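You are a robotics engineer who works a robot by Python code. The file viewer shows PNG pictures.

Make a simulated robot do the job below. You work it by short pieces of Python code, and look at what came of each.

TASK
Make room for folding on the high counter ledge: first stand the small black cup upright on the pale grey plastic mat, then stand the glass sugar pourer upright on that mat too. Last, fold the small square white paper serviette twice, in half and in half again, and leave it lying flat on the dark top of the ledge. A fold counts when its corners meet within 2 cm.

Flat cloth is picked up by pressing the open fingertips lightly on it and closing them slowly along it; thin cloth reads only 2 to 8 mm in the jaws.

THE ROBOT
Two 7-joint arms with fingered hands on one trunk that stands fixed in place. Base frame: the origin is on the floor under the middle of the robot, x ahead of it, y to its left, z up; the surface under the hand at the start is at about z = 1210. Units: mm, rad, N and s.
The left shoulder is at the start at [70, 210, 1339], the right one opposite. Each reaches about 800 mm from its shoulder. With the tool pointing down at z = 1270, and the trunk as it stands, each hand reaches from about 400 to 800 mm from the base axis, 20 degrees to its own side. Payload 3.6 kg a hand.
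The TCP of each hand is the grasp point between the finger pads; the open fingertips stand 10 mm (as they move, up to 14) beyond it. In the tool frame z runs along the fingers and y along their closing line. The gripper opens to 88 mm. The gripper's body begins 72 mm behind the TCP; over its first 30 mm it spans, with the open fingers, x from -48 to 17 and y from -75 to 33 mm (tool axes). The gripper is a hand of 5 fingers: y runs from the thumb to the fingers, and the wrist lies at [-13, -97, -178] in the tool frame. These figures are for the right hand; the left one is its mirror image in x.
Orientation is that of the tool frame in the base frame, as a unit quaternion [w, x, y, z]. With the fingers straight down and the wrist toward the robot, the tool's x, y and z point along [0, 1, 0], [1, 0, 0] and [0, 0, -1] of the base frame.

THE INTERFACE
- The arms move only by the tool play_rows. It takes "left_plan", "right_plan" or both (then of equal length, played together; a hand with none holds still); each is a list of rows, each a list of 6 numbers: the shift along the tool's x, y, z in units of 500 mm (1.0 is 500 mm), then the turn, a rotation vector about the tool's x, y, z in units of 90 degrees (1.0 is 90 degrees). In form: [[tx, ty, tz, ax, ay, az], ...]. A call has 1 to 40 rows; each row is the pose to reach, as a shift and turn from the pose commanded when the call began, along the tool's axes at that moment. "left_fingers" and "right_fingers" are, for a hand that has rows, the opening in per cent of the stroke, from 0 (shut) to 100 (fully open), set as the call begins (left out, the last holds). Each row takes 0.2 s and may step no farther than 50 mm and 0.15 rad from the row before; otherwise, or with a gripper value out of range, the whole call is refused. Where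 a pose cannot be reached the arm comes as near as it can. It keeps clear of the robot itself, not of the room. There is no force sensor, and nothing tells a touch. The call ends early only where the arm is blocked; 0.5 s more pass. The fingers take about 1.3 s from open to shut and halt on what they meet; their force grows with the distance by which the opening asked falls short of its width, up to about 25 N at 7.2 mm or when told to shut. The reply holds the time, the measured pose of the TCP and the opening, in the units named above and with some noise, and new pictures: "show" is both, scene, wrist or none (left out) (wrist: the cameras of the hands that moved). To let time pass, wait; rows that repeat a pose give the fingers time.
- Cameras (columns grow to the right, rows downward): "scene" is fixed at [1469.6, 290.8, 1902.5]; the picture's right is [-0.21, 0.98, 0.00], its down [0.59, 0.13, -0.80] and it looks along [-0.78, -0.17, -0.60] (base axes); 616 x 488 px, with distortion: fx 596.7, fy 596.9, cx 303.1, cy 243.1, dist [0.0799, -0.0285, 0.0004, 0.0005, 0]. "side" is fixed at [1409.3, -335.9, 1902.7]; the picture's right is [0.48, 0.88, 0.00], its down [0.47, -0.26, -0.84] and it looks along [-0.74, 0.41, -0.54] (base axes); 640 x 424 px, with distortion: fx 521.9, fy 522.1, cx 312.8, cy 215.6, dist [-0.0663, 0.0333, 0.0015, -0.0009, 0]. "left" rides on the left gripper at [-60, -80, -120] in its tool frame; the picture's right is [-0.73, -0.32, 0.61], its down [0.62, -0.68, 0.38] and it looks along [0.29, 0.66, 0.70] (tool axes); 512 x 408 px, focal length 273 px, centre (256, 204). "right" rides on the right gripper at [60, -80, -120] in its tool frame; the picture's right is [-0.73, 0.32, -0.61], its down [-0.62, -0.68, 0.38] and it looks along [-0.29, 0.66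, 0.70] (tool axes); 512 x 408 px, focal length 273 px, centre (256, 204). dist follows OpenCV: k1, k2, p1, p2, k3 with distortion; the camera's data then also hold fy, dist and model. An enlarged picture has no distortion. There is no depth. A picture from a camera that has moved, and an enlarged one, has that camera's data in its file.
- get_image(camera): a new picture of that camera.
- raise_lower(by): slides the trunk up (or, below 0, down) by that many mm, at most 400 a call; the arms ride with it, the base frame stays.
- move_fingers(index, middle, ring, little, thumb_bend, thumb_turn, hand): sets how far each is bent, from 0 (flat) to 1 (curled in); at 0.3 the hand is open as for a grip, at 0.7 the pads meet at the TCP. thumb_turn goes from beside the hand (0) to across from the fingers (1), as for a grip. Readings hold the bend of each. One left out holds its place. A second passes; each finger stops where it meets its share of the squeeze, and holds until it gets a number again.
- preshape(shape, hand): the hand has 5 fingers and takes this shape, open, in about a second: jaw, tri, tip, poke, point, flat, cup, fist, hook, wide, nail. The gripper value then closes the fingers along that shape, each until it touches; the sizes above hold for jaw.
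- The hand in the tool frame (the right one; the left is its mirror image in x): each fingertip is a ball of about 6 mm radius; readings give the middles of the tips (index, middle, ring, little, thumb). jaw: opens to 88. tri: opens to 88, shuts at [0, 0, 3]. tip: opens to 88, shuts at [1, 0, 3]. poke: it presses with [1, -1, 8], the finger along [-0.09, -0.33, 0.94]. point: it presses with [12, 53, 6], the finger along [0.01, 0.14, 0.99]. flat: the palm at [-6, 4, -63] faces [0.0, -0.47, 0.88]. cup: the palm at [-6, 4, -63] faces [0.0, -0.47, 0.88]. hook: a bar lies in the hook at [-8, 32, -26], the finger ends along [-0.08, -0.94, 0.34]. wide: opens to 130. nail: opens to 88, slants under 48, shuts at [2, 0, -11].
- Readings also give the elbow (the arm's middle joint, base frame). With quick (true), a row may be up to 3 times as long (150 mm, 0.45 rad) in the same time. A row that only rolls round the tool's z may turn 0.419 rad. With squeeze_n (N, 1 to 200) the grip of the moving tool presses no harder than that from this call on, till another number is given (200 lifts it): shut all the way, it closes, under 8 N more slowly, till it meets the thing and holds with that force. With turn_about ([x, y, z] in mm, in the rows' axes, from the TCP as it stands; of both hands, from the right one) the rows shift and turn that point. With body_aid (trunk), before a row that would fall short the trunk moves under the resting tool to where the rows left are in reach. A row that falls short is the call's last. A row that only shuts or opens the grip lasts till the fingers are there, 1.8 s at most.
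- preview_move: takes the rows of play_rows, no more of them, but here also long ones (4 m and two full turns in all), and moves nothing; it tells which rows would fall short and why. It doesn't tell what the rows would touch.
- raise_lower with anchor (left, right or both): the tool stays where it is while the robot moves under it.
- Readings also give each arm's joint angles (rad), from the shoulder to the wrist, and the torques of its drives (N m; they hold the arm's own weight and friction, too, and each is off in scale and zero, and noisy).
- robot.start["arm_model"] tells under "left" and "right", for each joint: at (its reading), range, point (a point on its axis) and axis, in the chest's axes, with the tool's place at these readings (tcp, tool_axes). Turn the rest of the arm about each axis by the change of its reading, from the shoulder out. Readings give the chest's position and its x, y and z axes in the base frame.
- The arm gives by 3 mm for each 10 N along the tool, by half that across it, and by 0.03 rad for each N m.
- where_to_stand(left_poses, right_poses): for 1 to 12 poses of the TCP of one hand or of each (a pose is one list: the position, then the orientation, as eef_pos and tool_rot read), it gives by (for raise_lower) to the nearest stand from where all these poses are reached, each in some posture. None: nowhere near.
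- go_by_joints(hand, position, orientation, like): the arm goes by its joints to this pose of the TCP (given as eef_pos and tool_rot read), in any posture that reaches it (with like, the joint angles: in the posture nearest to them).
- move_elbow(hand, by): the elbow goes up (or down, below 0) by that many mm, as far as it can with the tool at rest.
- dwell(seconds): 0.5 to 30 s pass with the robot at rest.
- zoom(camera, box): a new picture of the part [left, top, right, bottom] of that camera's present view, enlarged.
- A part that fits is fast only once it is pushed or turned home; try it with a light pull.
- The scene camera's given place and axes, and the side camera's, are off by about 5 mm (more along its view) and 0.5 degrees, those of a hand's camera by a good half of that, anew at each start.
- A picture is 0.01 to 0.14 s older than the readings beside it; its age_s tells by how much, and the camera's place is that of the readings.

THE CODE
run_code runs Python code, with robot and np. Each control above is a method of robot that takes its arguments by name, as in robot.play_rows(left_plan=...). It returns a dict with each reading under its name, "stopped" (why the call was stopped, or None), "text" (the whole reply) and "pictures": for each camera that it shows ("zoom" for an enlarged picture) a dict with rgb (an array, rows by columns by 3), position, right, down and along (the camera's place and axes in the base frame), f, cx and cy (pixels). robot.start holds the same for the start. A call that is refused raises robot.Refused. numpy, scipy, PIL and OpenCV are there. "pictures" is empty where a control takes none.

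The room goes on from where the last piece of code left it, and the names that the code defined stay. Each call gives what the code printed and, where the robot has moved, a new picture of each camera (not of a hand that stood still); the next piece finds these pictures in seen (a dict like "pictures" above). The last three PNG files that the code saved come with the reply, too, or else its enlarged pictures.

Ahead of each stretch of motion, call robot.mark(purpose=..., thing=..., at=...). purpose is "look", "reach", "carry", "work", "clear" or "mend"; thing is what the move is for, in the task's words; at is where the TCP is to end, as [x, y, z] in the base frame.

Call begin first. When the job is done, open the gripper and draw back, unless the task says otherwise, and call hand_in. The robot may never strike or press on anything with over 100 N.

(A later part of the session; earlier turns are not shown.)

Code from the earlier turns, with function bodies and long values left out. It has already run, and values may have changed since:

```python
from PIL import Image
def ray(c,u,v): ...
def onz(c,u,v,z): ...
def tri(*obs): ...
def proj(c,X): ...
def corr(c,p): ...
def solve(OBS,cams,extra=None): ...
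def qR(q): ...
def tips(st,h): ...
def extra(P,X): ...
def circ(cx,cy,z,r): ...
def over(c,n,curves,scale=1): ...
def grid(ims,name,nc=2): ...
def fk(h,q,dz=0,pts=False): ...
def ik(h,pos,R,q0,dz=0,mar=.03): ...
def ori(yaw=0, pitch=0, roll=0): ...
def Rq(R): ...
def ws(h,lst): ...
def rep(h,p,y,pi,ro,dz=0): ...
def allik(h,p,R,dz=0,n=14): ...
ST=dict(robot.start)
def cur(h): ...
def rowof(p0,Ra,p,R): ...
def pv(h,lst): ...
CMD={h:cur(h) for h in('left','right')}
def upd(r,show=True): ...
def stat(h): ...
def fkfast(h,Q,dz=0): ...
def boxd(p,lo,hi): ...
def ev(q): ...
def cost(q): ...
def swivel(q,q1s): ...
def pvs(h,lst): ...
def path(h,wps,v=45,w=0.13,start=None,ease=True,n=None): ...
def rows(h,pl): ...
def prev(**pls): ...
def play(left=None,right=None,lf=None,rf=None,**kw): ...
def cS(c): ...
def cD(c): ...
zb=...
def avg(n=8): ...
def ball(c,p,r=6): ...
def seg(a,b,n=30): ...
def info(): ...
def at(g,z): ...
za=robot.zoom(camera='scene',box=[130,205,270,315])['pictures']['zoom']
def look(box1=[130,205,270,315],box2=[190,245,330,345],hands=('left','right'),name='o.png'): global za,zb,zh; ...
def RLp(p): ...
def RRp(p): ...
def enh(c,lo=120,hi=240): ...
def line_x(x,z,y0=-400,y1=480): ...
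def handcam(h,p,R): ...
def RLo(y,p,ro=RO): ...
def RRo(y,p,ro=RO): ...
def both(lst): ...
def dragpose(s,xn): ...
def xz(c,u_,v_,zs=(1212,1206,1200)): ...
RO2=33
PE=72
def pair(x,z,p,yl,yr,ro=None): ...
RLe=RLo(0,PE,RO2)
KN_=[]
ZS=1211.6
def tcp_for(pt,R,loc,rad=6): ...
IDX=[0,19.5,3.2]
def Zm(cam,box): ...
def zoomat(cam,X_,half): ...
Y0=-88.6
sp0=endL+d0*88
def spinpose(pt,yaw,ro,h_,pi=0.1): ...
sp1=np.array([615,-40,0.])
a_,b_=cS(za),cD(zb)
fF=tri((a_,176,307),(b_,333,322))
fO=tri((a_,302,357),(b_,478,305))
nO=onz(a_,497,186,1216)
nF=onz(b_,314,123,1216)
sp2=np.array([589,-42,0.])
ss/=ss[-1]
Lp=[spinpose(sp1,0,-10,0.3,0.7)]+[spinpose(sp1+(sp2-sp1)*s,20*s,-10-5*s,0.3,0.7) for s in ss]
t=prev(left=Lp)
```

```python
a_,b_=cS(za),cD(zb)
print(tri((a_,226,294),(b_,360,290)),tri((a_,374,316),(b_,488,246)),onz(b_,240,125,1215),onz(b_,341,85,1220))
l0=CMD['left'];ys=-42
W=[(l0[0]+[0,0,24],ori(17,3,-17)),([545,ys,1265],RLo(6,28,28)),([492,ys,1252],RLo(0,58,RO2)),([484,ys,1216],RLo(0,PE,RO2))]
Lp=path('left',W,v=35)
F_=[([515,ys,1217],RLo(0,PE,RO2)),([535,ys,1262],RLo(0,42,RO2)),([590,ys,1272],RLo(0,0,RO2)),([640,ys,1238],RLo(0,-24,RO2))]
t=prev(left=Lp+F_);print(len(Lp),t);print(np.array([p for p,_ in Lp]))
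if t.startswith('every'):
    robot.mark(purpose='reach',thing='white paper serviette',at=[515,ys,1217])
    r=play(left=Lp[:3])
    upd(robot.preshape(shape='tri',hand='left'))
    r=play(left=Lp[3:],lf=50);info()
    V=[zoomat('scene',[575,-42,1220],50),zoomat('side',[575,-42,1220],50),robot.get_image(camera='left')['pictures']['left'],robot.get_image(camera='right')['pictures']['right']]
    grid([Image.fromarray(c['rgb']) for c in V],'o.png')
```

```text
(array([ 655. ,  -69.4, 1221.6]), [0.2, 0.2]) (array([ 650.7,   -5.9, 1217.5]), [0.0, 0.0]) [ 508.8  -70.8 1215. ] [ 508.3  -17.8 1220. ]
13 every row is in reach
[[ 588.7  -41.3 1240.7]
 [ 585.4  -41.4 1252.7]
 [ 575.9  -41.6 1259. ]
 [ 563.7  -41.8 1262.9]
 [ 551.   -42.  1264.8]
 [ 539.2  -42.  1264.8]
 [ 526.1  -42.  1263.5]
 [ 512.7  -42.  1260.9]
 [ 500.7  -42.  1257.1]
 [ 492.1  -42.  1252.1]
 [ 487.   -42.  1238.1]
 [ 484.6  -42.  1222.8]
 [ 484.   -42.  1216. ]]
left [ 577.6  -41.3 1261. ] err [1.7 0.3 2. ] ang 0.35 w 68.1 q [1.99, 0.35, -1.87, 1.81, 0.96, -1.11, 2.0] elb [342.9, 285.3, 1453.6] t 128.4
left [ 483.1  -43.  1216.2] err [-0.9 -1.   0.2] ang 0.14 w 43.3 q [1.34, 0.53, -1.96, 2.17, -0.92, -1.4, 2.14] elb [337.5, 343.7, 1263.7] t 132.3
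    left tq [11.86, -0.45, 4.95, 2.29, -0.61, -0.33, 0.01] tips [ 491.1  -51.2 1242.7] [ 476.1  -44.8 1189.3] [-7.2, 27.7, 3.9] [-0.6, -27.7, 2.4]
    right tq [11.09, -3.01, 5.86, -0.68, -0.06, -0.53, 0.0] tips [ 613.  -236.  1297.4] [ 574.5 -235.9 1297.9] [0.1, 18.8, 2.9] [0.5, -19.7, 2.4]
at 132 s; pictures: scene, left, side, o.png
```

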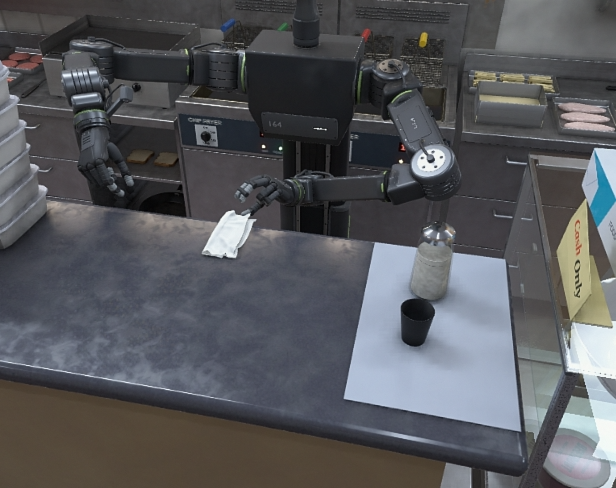

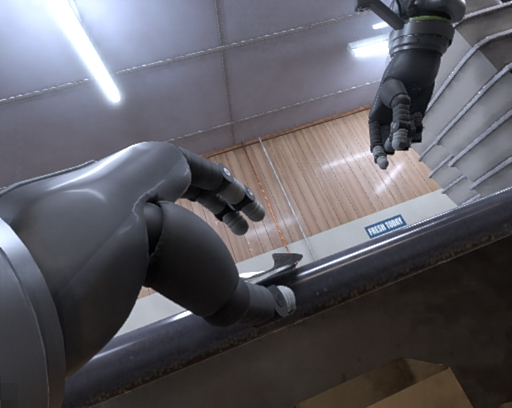

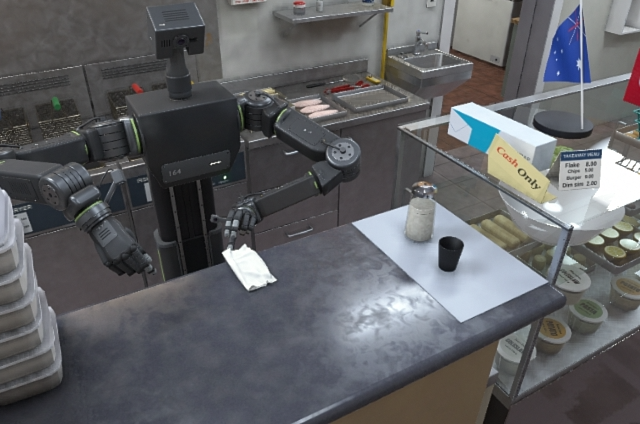

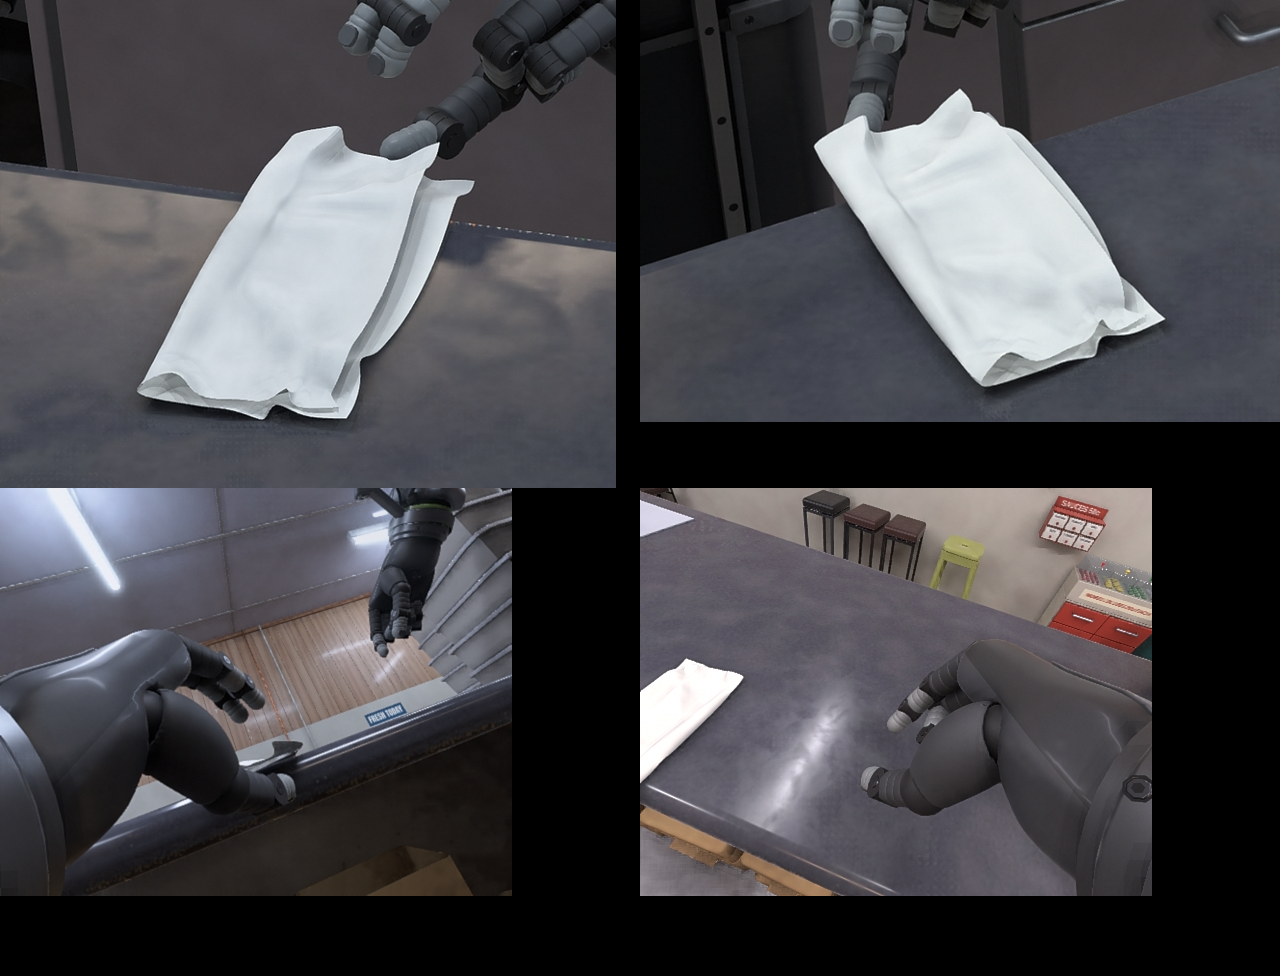

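```python
pts={'nF':[(V[0],293,133),(V[1],175,146)],'nT':[(V[0],439,142),(V[1],320,89)],'nPeak':[(V[0],340,127),(V[1],223,116)],
'fF':[(V[0],137,390),(V[1],345,386)],'fB':[(V[0],346,418),(V[1],525,319)],'fT':[(V[0],339,410),(V[1],507,318)]}
C2_={}
for k,o_ in pts.items():
    C2_[k]=tri(*o_)[0];print(k,tri(*o_))
print('nB',xz(V[0],474,180,(1212,1215,1218)),tri((V[0],474,180),(V[1],347,113)))
c=Zm('left',[225,225,325,305]);Image.fromarray(c['rgb']).save('o.png')
pin=np.array([582,-58,0.]);ys=-41
for ro,pi,yw_ in((45,-25,0),(55,-25,0),(50,-30,20),(40,-30,30)):
    Rh_=RRo(yw_,pi,ro);ph=tcp_for(at(pin,ZS+1),Rh_,IDX)
    Ls=[([516,ys,1216],RLo(0,PE,RO2)),([519,ys,1236],RLo(0,62,RO2)),([535,ys,1262],RLo(0,42,RO2)),([565,ys,1276],RLo(0,18,RO2)),([592,ys,1272],RLo(0,0,RO2)),([615,ys,1258],RLo(0,-14,RO2))]
    print(ro,pi,yw_,ph,prev(left=Ls,right=[(ph,Rh_)]*len(Ls))[:200])
    print('   thumb',ph+Rh_@[0,-20,3],'knuckles',[ph+Rh_@(k*[-1,1,1]) for k in KN_],'cam',ph+Rh_@[60,-80,-120])
```

```text
nF (array([ 506.2,  -69.8, 1213.2]), [0.7, 0.7])
nT (array([ 510.9,  -17.5, 1221.2]), [0.0, 0.0])
nPeak (array([ 508.2,  -52.3, 1220.2]), [0.0, 0.0])
fF (array([ 656.3,  -69.5, 1219.3]), [0.3, 0.3])
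fB (array([ 651.3,   -5.8, 1216.3]), [0.1, 0.1])
fT (array([ 646.1,   -9.8, 1214.5]), [0.0, 0.0])
nB [array([ 516.8,   -4.3, 1212. ]), array([ 520.9,   -3. , 1215. ]), array([ 525.1,   -1.7, 1218. ])] (array([ 507.6,   -7.2, 1205.3]), [0.1, 0.1])
45 -25 0 [ 565.3  -60.3 1228.9] every row is in reach
   thumb [ 546.3  -58.1 1235.4] knuckles [array([ 598.8,  -89.2, 1233.4]), array([ 595.4, -103.6, 1227.9]), array([ 593.4, -119.6, 1228.9])] cam [ 546.6 -102.7 1378.1]
55 -25 0 [ 565.1  -60.6 1228.5] every row is in reach
   thumb [ 546.2  -58.2 1235.4] knuckles [array([ 596.3,  -92.2, 1228.3]), array([ 592. , -105.4, 1220.6]), array([ 588.8, -121.1, 1219. ])] cam [ 542.5 -124.5 1369.2]
50 -30 20 [ 567.9  -65.7 1230.1] every row is in reach
   thumb [ 550.   -69.8 1238.5] knuckles [array([ 608.8,  -83.2, 1229.5]), array([ 609.4,  -97.7, 1223.2]), array([ 612.4, -113.5, 1223.2])] cam [ 578.9 -118.5 1376.7]
40 -30 30 [ 569.5  -67.6 1230.5] every row is in reach
   thumb [ 552.5  -75.2 1238.5] knuckles [array([ 613.3,  -73.7, 1234.2]), array([ 618.1,  -88.2, 1230.1]), array([ 625. , -102.6, 1232.4])] cam [ 581.6  -96.6 1383.5]
at 132 s; pictures: scene, side, o.png
```

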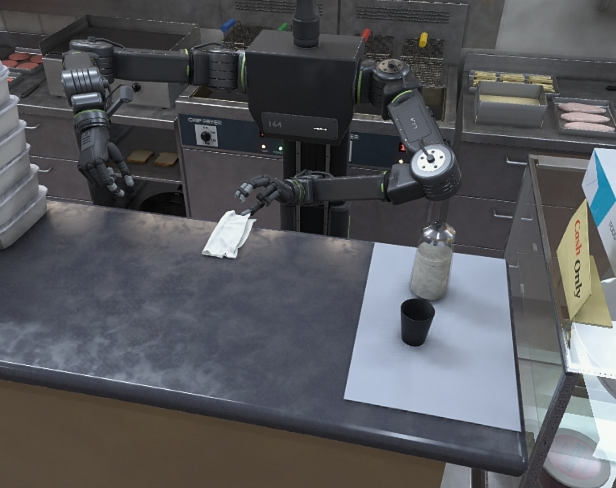

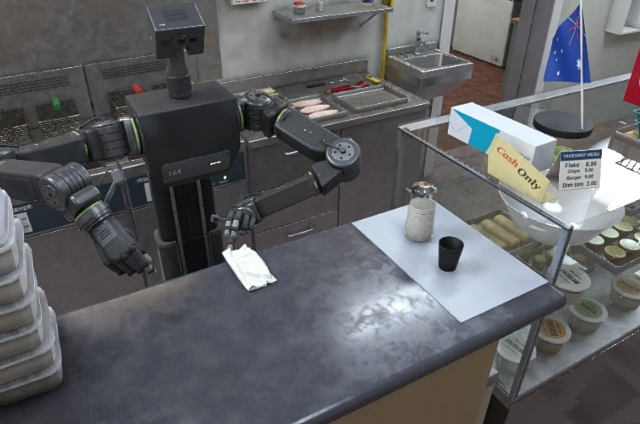

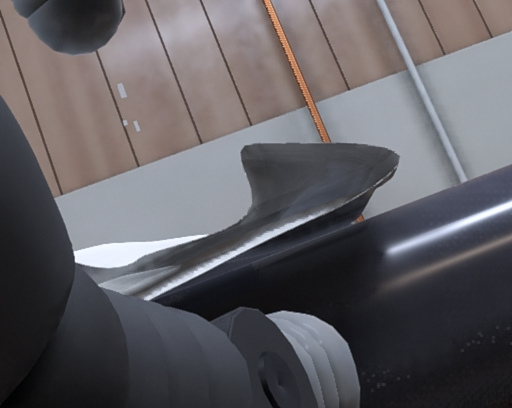

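```python
IDX100=[0,49,2]
pin=np.array([584,-58,0.]);ys=-39
for ro,pi,yw_ in((35,-15,45),(40,-15,35),(45,-15,35),(45,-18,45),(40,-12,55)):
    Rh_=RRo(yw_,pi,ro);ph=tcp_for(at(pin,ZS+1),Rh_,IDX100)
    Ls=[([516,ys,1216],RLo(0,PE,RO2)),([519,ys,1236],RLo(0,62,RO2)),([535,ys,1262],RLo(0,42,RO2)),([565,ys,1276],RLo(0,18,RO2)),([592,ys,1272],RLo(0,0,RO2)),([610,ys,1262],RLo(0,-10,RO2))]
    print(ro,pi,yw_,ph,prev(left=Ls,right=[(ph,Rh_)]*len(Ls))[:200])
    print('   thumb',ph+Rh_@[0,-50,1],'idxPIP',ph+Rh_@[3,54,-35],'knuckles',[(ph+Rh_@(k*[-1,1,1])).round().tolist() for k in KN_],'wrist',ph+Rh_@[-13,-97,-178])
```

```text
35 -15 45 [ 551.6  -92.  1232.9] every row is in reach
   thumb [ 516.9 -125.9 1245. ] idxPIP [ 606.5  -62.  1248.2] knuckles [[593.0, -86.0, 1248.0], [603.0, -98.0, 1244.0], [613.0, -110.0, 1248.0]] wrist [ 590.4 -212.6 1391.6]
40 -15 35 [ 546.3  -86.  1232.8] every row is in reach
   thumb [ 506.2 -113.3 1245. ] idxPIP [ 606.7  -68.3 1246.5] knuckles [[589.0, -89.0, 1245.0], [596.0, -103.0, 1241.0], [603.0, -117.0, 1243.0]] wrist [ 568.  -222.6 1381.5]
45 -15 35 [ 546.3  -86.1 1232.6] every row is in reach
   thumb [ 506.2 -113.3 1244.9] idxPIP [ 607.7  -70.7 1244.6] knuckles [[589.0, -91.0, 1243.0], [596.0, -105.0, 1237.0], [603.0, -119.0, 1238.0]] wrist [ 571.8 -233.1 1370.5]
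45 -18 45 [ 552.4  -91.6 1235.1] every row is in reach
   thumb [ 518.1 -124.9 1249.9] idxPIP [ 610.5  -65.5 1244. ] knuckles [[596.0, -89.0, 1244.0], [604.0, -101.0, 1238.0], [614.0, -114.0, 1239.0]] wrist [ 608.1 -226.9 1376. ]
40 -12 55 [ 557.7  -97.7 1230.3] right hand would fall short: row 1, 2, 3, 4, 5, 6 (row 1: joint 6, 7 at its end (1 is at the shoulder); short by 40.0 mm and 0.262 rad; another posture of the arm reaches the last pose; with body_aid 
   thumb [ 529.1 -137.6 1239.9] idxPIP [ 608.   -61.2 1247.2] knuckles [[598.0, -87.0, 1245.0], [610.0, -97.0, 1240.0], [622.0, -108.0, 1242.0]] wrist [ 620.5 -225.  1375.7]
at 132 s; pictures: scene, side
```

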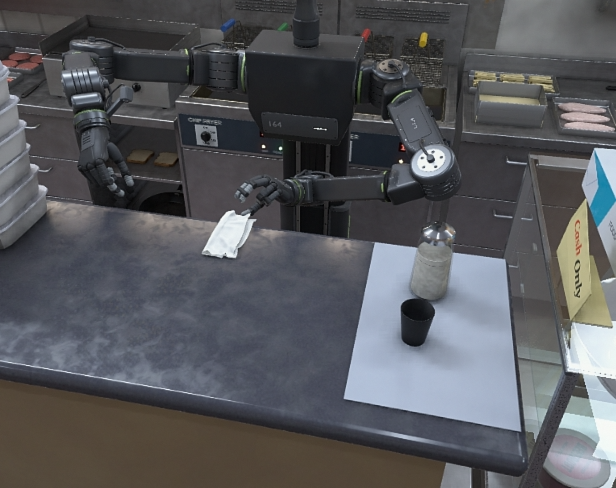

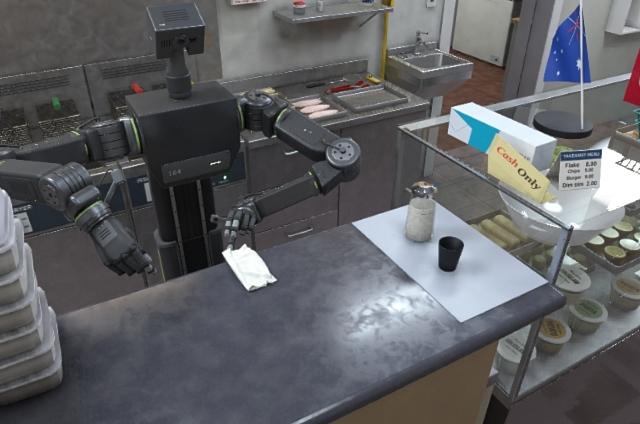

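```python
Rh_=RRo(35,-13,45);ys=-40
def hold(h_,d=(0,0,0)):return tcp_for(at(pin+np.array(d),ZS+h_),Rh_,IDX100),Rh_
Rp_=path('right',[(hold(55,(0,-50,0))[0],RRo(25,-10,40)),hold(26)],v=32)
Rp_+=[hold(14),hold(6),hold(1.5),hold(0.2)]
pL=np.array([518.5,ys,1215.]);l0=CMD['left']
Lq=path('left',[(pL,RLe)],v=12)
Lp=[l0]*(len(Rp_)-len(Lq))+Lq
t=prev(left=Lp,right=Rp_);print(len(Lp),t)
if t.startswith('every'):
    robot.mark(purpose='reach',thing='white paper serviette',at=pL.tolist())
    r=play(left=Lp,right=Rp_,rf=100);info()
    def look3(Xc,half=50):
        global V
        V=[zoomat('scene',Xc,half),zoomat('side',Xc,half),robot.get_image(camera='left')['pictures']['left'],robot.get_image(camera='right')['pictures']['right']]
        grid([Image.fromarray(c['rgb']) for c in V],'o.png')
    r=play(left=[(pL,RLe)]*2,lf=0,squeeze_n=5);info();print(ST['left_fingertips'])
    look3([575,-42,1225])
```

```text
12 every row is in reach
left [ 519.3  -40.8 1215.6] err [ 0.8 -0.8  0.6] ang 0.14 w 43.3 q [1.24, 0.57, -1.8, 2.07, -0.94, -1.22, 2.14] elb [324.8, 349.4, 1243.1] t 135.8
right [ 543.9  -87.2 1231.1] err [-2.1 -0.8  0.9] ang 0.07 w 75.7 q [1.63, 0.74, -1.57, 1.41, -0.89, 1.09, -2.87] elb [318.4, -396.1, 1353.7] t 135.8
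    left tq [12.11, 0.18, 5.5, 2.7, -0.63, -0.33, 0.09] tips [ 527.3  -49.  1242.1] [ 512.3  -42.6 1188.8] [-7.2, 27.7, 3.9] [-0.6, -27.7, 2.4]
    right tq [13.32, -0.71, 6.01, -0.24, 0.36, -0.27, -0.06] tips [ 583.4  -59.1 1219.3] [ 503.1 -115.3 1242.1] [-0.2, 49.9, 0.7] [0.0, -50.7, 0.6]
left [ 519.4  -40.8 1215.6] err [ 0.9 -0.8  0.6] ang 0.14 w 0.1 q [1.24, 0.57, -1.8, 2.07, -0.94, -1.22, 2.14] elb [324.8, 349.4, 1243.1] t 138.5
    left tq [11.7, -0.39, 5.19, 2.66, -0.65, -0.33, 0.03] tips [ 517.2  -49.  1217.3] [ 520.5  -43.3 1208.7] [-8.3, 0.9, 2.3] [-0.4, -6.2, 4.0]
    right tq [13.69, -0.89, 5.91, 0.05, 0.34, -0.32, 0.0] tips [ 583.5  -59.2 1219.1] [ 503.3 -115.4 1242. ] [-0.2, 49.9, 0.7] [0.0, -50.7, 0.6]
[[-8.3, 0.9, 2.3], [5.9, 4.0, 5.3], [20.9, -5.3, -48.9], [30.4, -7.4, -53.9], [-0.4, -6.2, 4.0]]
at 139 s; pictures: scene, right, left, side, o.png
```

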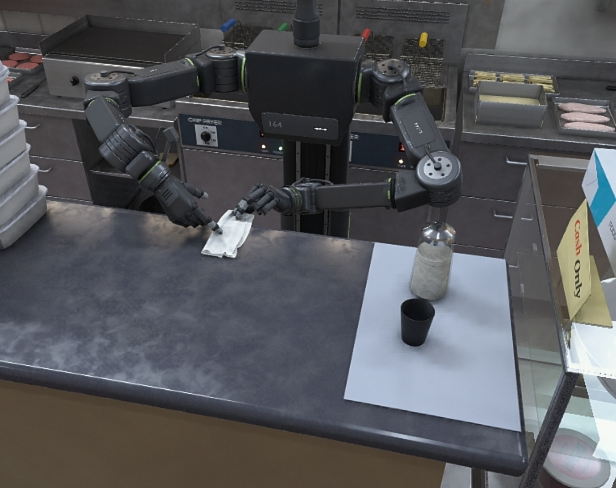

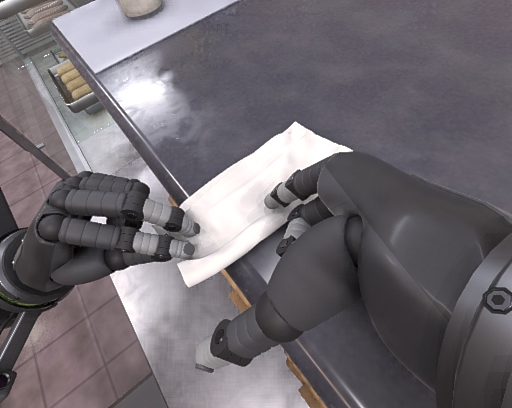

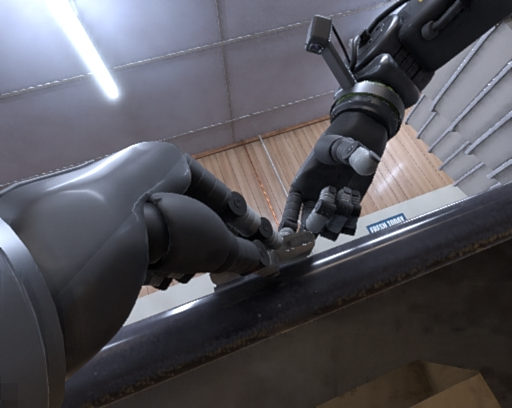

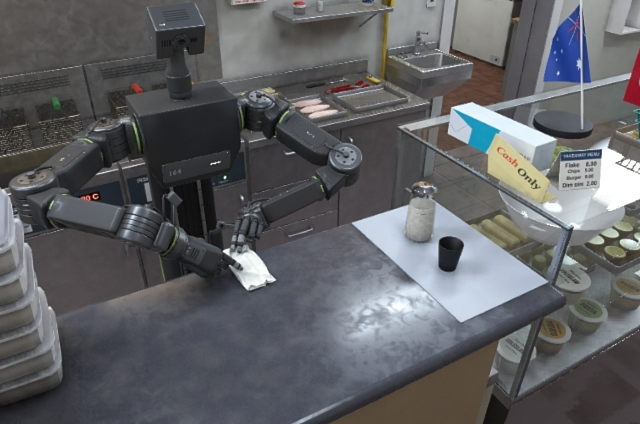

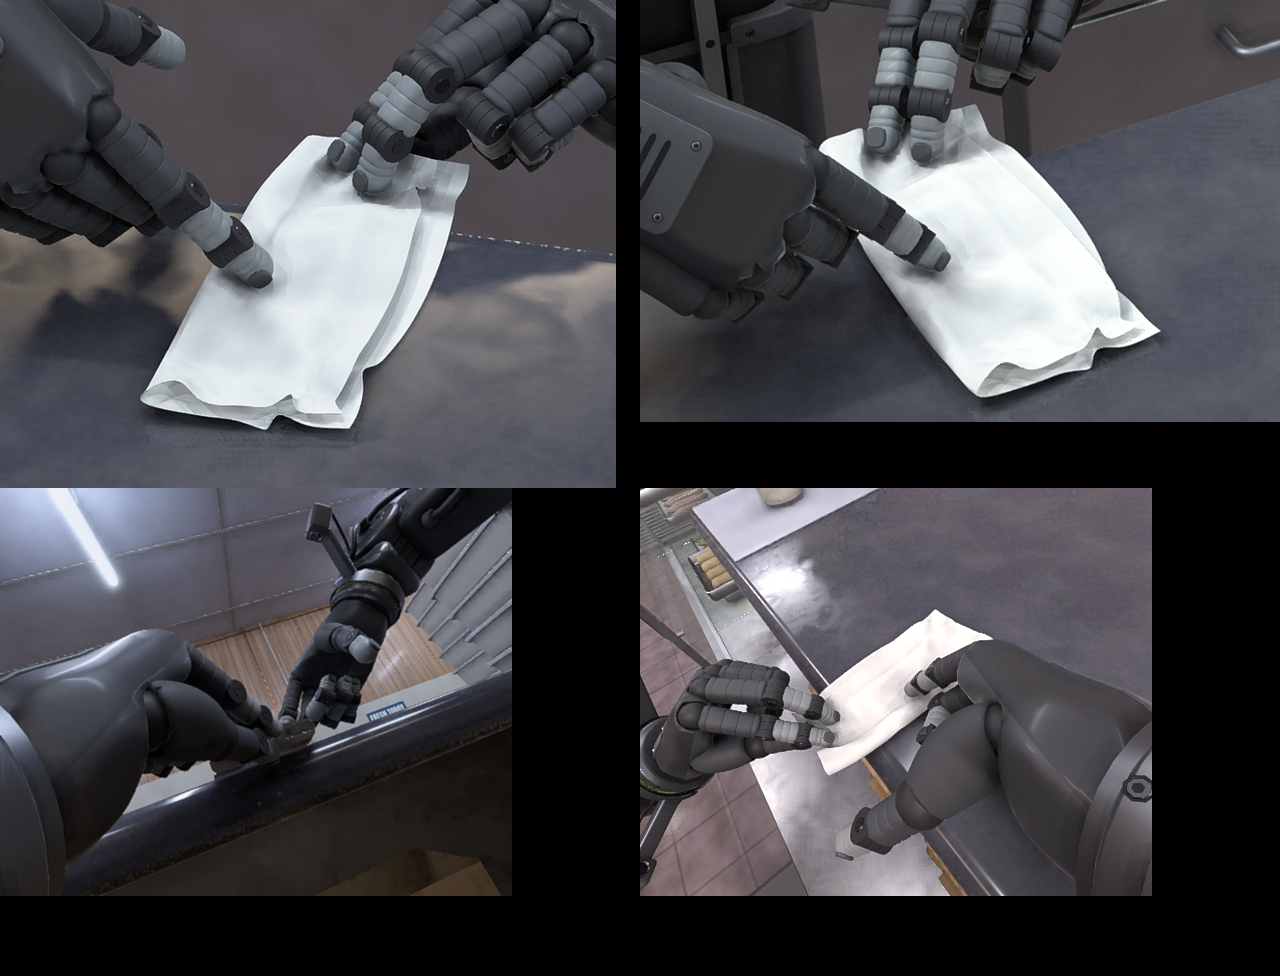

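```python
def arc(th,rad=57.5,cx_=580,cz_=1216,y_=ys,pi=None):
    pi=np.interp(th,[0,20,90,125,170],[72,62,6,-16,-24]) if pi is None else pi
    R_=RLo(0,pi,RO2);t_=np.radians(th)
    pp=np.array([cx_-rad*np.cos(t_),y_,cz_+rad*np.sin(t_)]);o_=R_@[0,-1,4];o_[1]=0
    return pp-o_,R_
ths=[4,11,19,27,35,43,51,59,67,75,83,90,95]
Lp=[arc(t_,np.interp(t_,[0,40,95],[59.5,58,56.5])) for t_ in ths];Rp_=[hold(-0.8)]*len(Lp)
t=prev(left=Lp,right=Rp_);print(len(Lp),t,Lp[0][0],Lp[-1][0])
if t.startswith('every'):
    robot.mark(purpose='work',thing='white paper serviette',at=[642,ys,1238])
    r=play(left=Lp,right=Rp_);info()
    look3([595,-42,1240])
```

```text
13 every row is in reach [ 518.   -40.  1222.2] [ 585.8  -40.  1275.7]
left [ 586.8  -39.1 1275.9] err [1.  0.9 0.2] ang 0.35 w 0.1 q [1.68, 0.49, -1.46, 1.7, 1.13, -1.02, 1.52] elb [352.7, 329.6, 1367.8] t 145.6
right [ 544.   -88.  1229.6] err [-2.  -1.6  0.4] ang 0.14 w 75.7 q [1.65, 0.74, -1.59, 1.42, -0.87, 1.09, -2.87] elb [316.9, -397.6, 1352.2] t 145.6
    left tq [14.91, -0.69, 5.78, -0.1, -0.33, 0.31, -0.01] tips [ 587.5  -47.3 1278.5] [ 580.8  -41.6 1272.4] [-8.3, 0.9, 2.3] [-0.4, -6.2, 4.0]
    right tq [13.58, 0.08, 5.86, -0.16, 0.36, -0.34, -0.01] tips [ 583.5  -59.9 1217.7] [ 503.3 -116.1 1240.6] [-0.2, 49.9, 0.7] [0.0, -50.7, 0.6]
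at 146 s; pictures: scene, left, side, o.png
```

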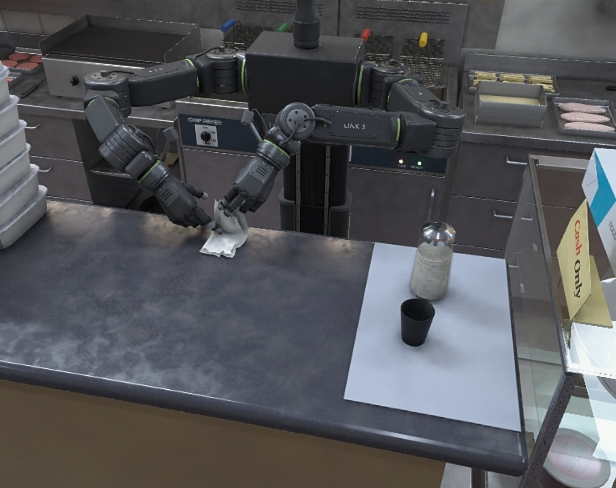

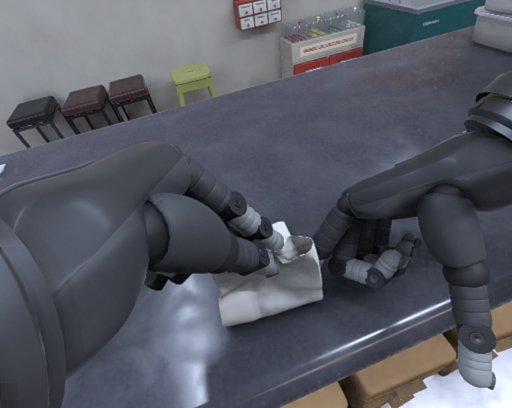

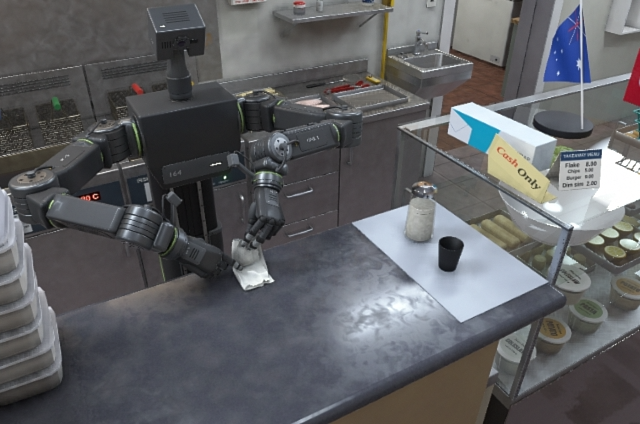

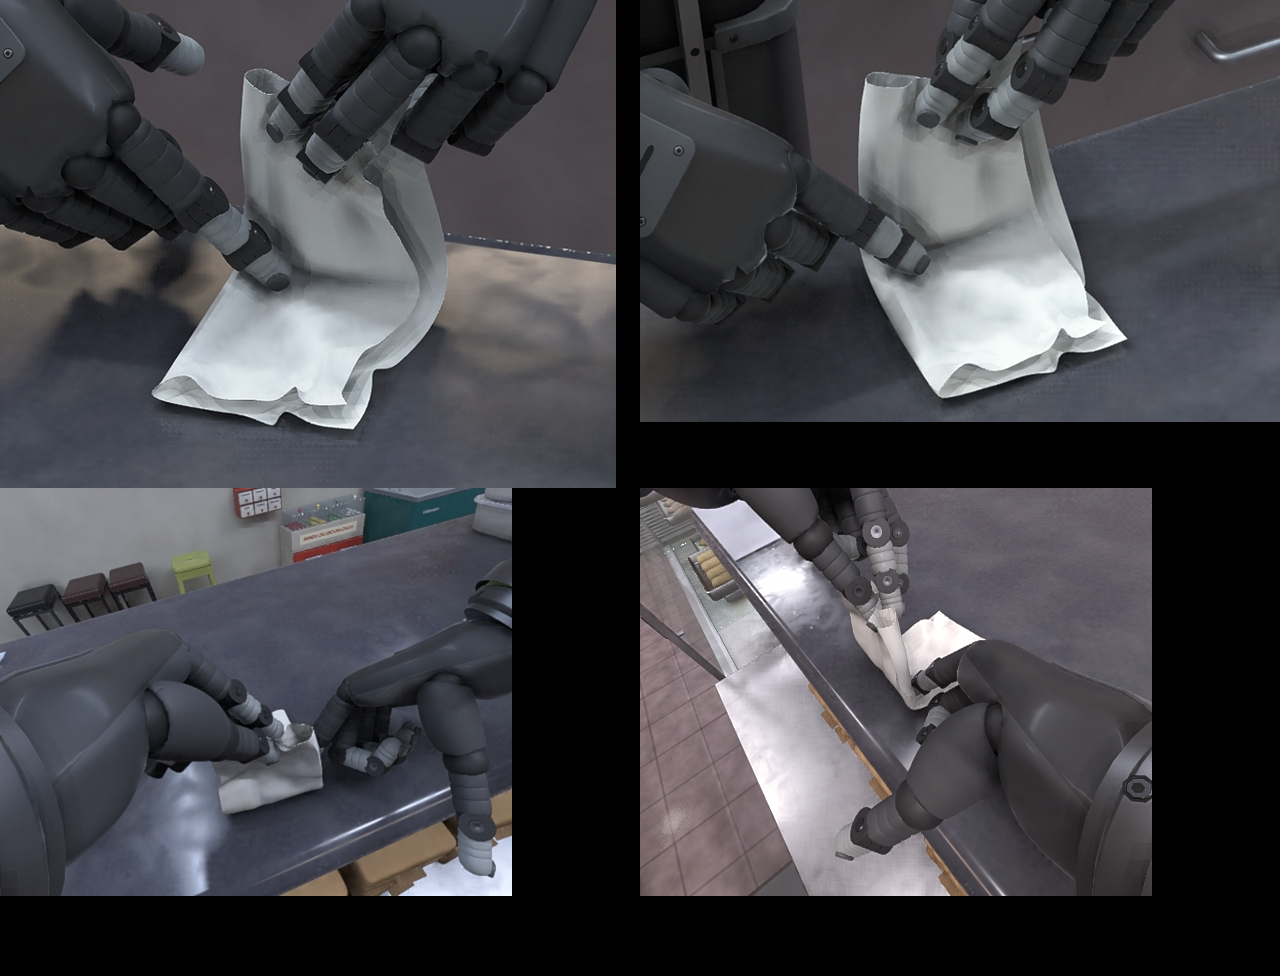

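```python
print('fF',tri((V[0],152,394),(V[1],301,397)),'fB',tri((V[0],354,429),(V[1],487,339)),'fT',tri((V[0],346,405),(V[1],466,321)))
print('nF',tri((V[0],245,71),(V[1],226,76)))
print('bend L',xz(V[2],225,325,(1214,1220)),'bend R',xz(V[2],323,297,(1214,1220)), tri((V[2],323,297),(V[3],279,222)))
print('inner crease',xz(V[0],350,278,(1216,1220,1224)))
W2=[Zm('left',[200,200,350,335]),Zm('right',[190,90,350,235])]
grid([Image.fromarray(c['rgb']).resize((768,612)) for c in W2],'o.png')
```

```text
fF (array([ 650.4,  -75.4, 1217.9]), [0.1, 0.1]) fB (array([ 650.3,  -11.2, 1215.4]), [0.0, 0.0]) fT (array([ 644. ,  -15.4, 1219.5]), [0.4, 0.4])
nF (array([ 575.8,  -64.7, 1290.4]), [0.5, 0.5])
bend L [array([ 584.8,   -2.1, 1214. ]), array([ 582.1,   -2.8, 1220. ])] bend R [array([ 577.4,  -73.8, 1214. ]), array([ 575. ,  -72.2, 1220. ])] (array([ 576. ,  -74. , 1213.6]), [1.6, 1.6])
inner crease [array([ 576.8,  -35.7, 1216. ]), array([ 582. ,  -33.7, 1220. ]), array([ 587.2,  -31.8, 1224. ])]
at 150 s; pictures: o.png
```

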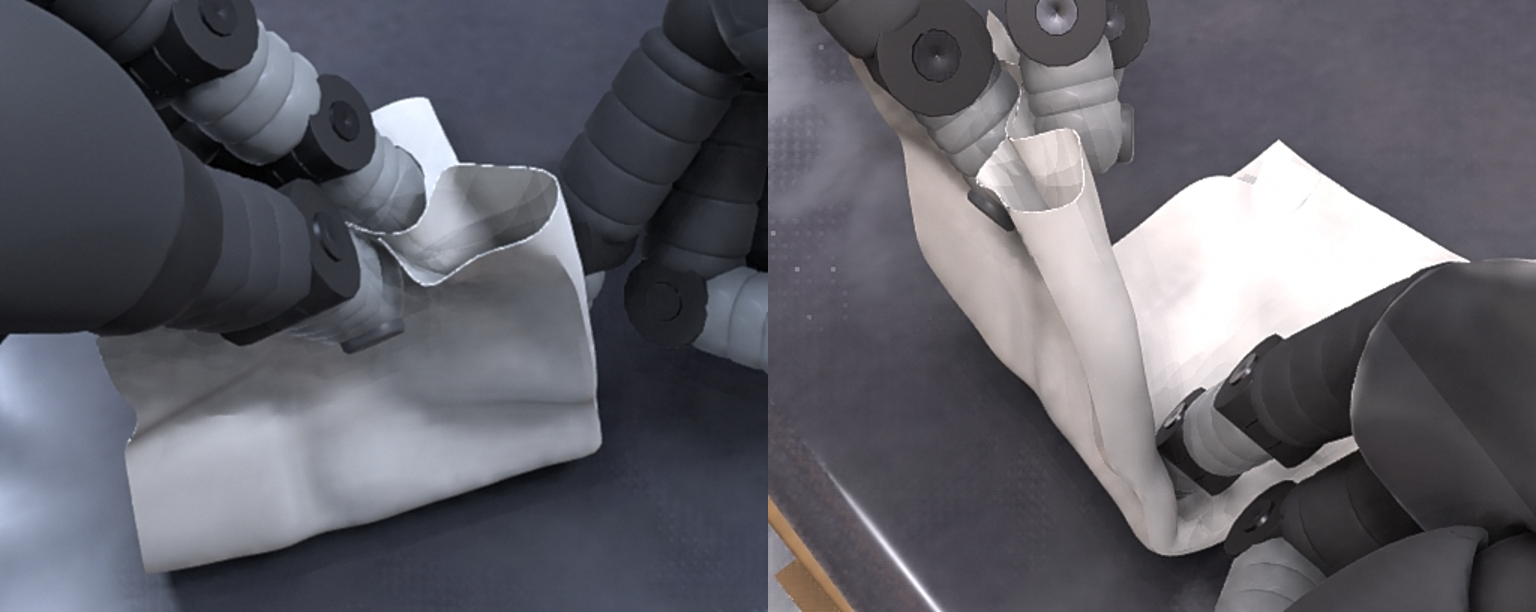

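```python
print(tri((V[0],441,77),(V[1],390,40)))
ths=[100,107,113,117,120,122,124,128,134,141,147]
ysq=np.linspace(-40,-43,len(ths))
Lp=[arc(t_,56.5,579,1216,y_) for t_,y_ in zip(ths,ysq)]
Rp_=[hold(-.8),hold(-.8),hold(1,(1,0,0)),hold(6,(6,-2,0)),hold(11,(12,-9,0)),hold(15,(15,-24,0)),hold(20,(15,-44,0)),hold(26,(12,-62,0)),hold(30,(10,-74,0)),hold(32,(10,-78,0)),hold(32,(10,-78,0))]
t=prev(left=Lp,right=Rp_);print(len(Lp),t,Lp[0][0],Lp[-1][0])
if t.startswith('every'):
    r=play(left=Lp,right=Rp_);info()
    look3([610,-42,1230],45)
```

```text
(array([ 567.5,   -5.4, 1285.5]), [4.5, 4.5])
11 every row is in reach [ 589.8  -40.  1275. ] [ 628.5  -43.  1249.6]
left [ 628.9  -43.1 1250.3] err [ 0.4 -0.1  0.7] ang 0.17 w 0.1 q [1.64, 0.26, -1.4, 1.12, 1.58, -1.18, 1.14] elb [370.7, 261.5, 1360.2] t 155.9
right [ 553.2 -165.3 1263.3] err [-2.8 -0.9  1.3] ang 0.07 w 75.7 q [1.67, 0.83, -1.52, 1.28, -0.83, 1.29, -2.99] elb [299.4, -417.3, 1358.2] t 155.9
    left tq [15.94, -0.65, 5.03, 0.57, -0.07, 0.38, 0.0] tips [ 630.6  -51.3 1252.5] [ 622.   -45.6 1249.5] [-8.3, 0.9, 2.3] [-0.4, -6.2, 4.0]
    right tq [13.84, -0.46, 6.09, -0.01, 0.38, -0.22, -0.02] tips [ 592.7 -137.2 1251.5] [ 512.4 -193.4 1274.3] [-0.2, 49.9, 0.7] [0.0, -50.7, 0.6]
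at 156 s; pictures: scene, right, left, side, o.png
```

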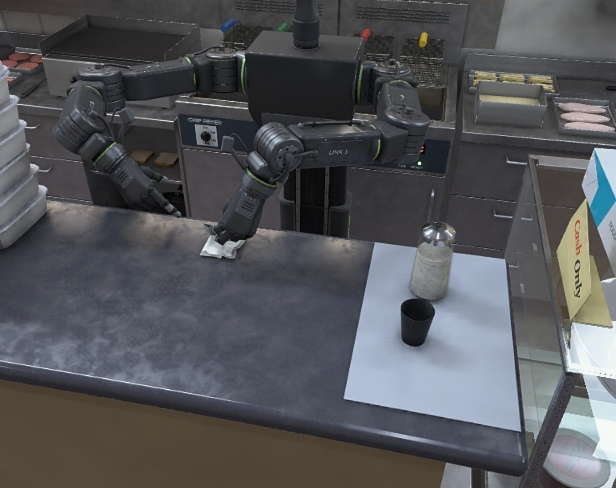

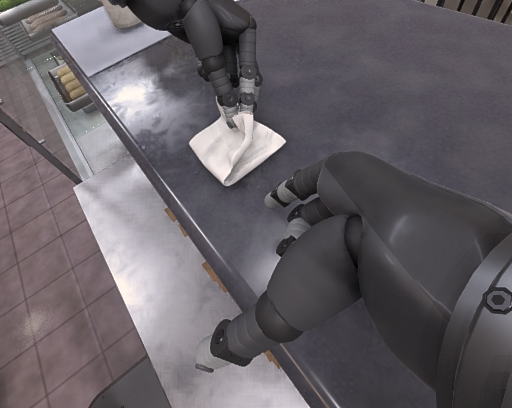

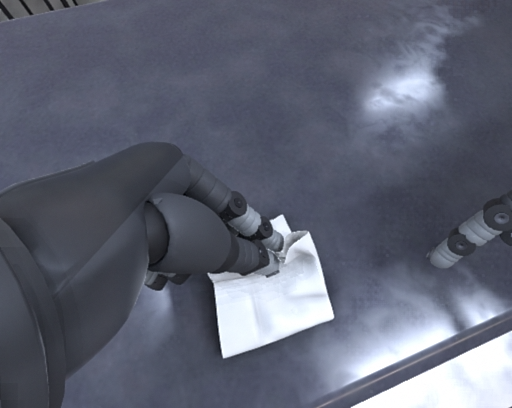

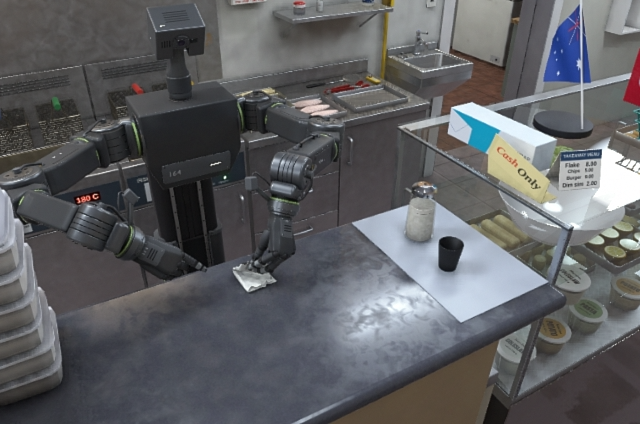

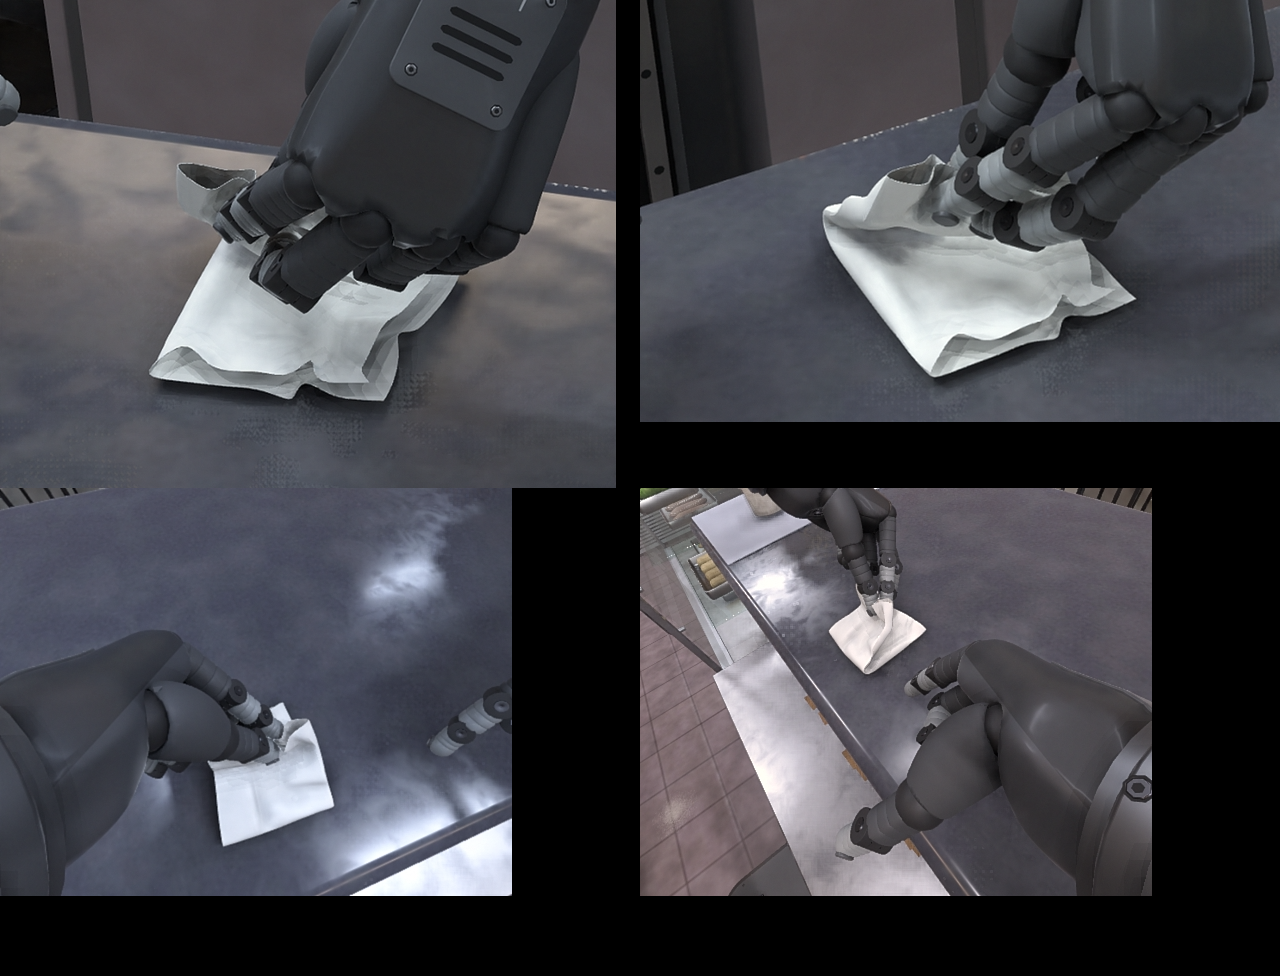

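```python
print('fF',tri((V[0],149,374),(V[1],293,376)),'fB',tri((V[0],386,400),(V[1],496,298)),'fT',tri((V[0],366,382),(V[1],463,283)))
print('nF',tri((V[0],177,165),(V[1],244,175)))
print('bend L',tri((V[2],224,357),(V[3],189,143)),'bend R',tri((V[2],333,319),(V[3],226,186),(V[1],183,212)))
W2=[Zm('left',[190,200,360,365]),Zm('right',[175,80,305,195])]
grid([Image.fromarray(c['rgb']).resize((768,612)) for c in W2],'o.png')
```

```text
fF (array([ 658.1,  -71.8, 1217.8]), [0.0, 0.0]) fB (array([ 652.4,   -7.1, 1215.6]), [0.0, 0.0]) fT (array([ 646.3,  -14.1, 1217.7]), [1.4, 1.4])
nF (array([ 627.5,  -70. , 1266.3]), [0.3, 0.3])
bend L (array([ 584.7,   -3.1, 1215. ]), [1.8, 1.8]) bend R (array([ 580.7,  -74.9, 1218. ]), [2.5, 3.6, 3.7])
at 160 s; pictures: o.png
```

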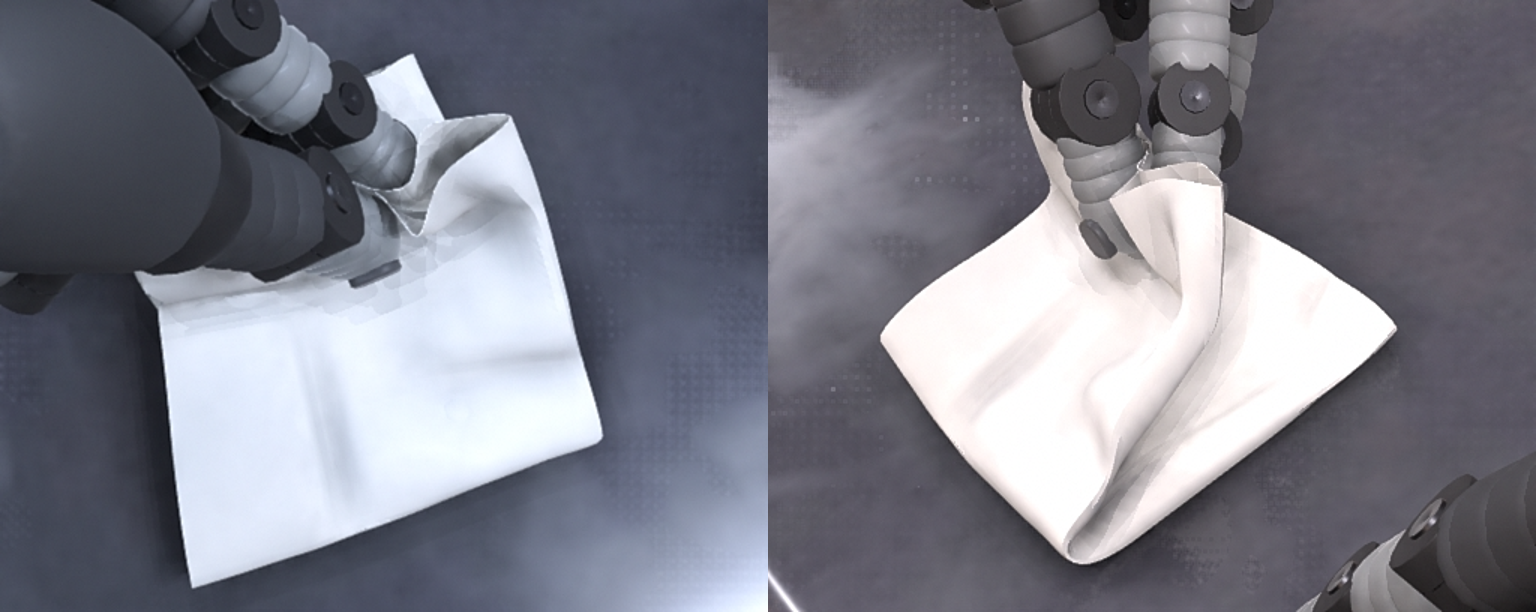

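```python
Lp=[([632.5,-42.5,1246],RLo(0,-23,RO2)),([636,-42,1241],RLo(0,-26,RO2)),([638.5,-41.5,1237],RLo(0,-28,RO2))]
t=prev(left=Lp+[([665,-40,1240],RLo(0,-28,RO2))]);print(t)
if t.startswith('every'):
    r=play(left=Lp);info()
    look3([620,-42,1228],40)
```

```text
every row is in reach
left [ 638.6  -40.8 1236.2] err [ 0.1  0.7 -0.8] ang 0.18 w 0.1 q [1.64, 0.16, -1.41, 0.86, 1.71, -1.28, 1.0] elb [376.7, 231.7, 1361.2] t 165.7
    left tq [16.45, -0.23, 4.39, 1.1, 0.11, 0.32, 0.03] tips [ 640.6  -49.  1238.1] [ 631.6  -43.3 1236.3] [-8.3, 0.9, 2.3] [-0.4, -6.2, 4.0]
    right tq [13.4, -1.28, 5.55, -0.26, 0.34, -0.24, 0.0] tips [ 592.7 -137.3 1251.4] [ 512.4 -193.5 1274.2] [-0.2, 49.9, 0.7] [0.0, -50.7, 0.6]
at 166 s; pictures: scene, left, side, o.png
```

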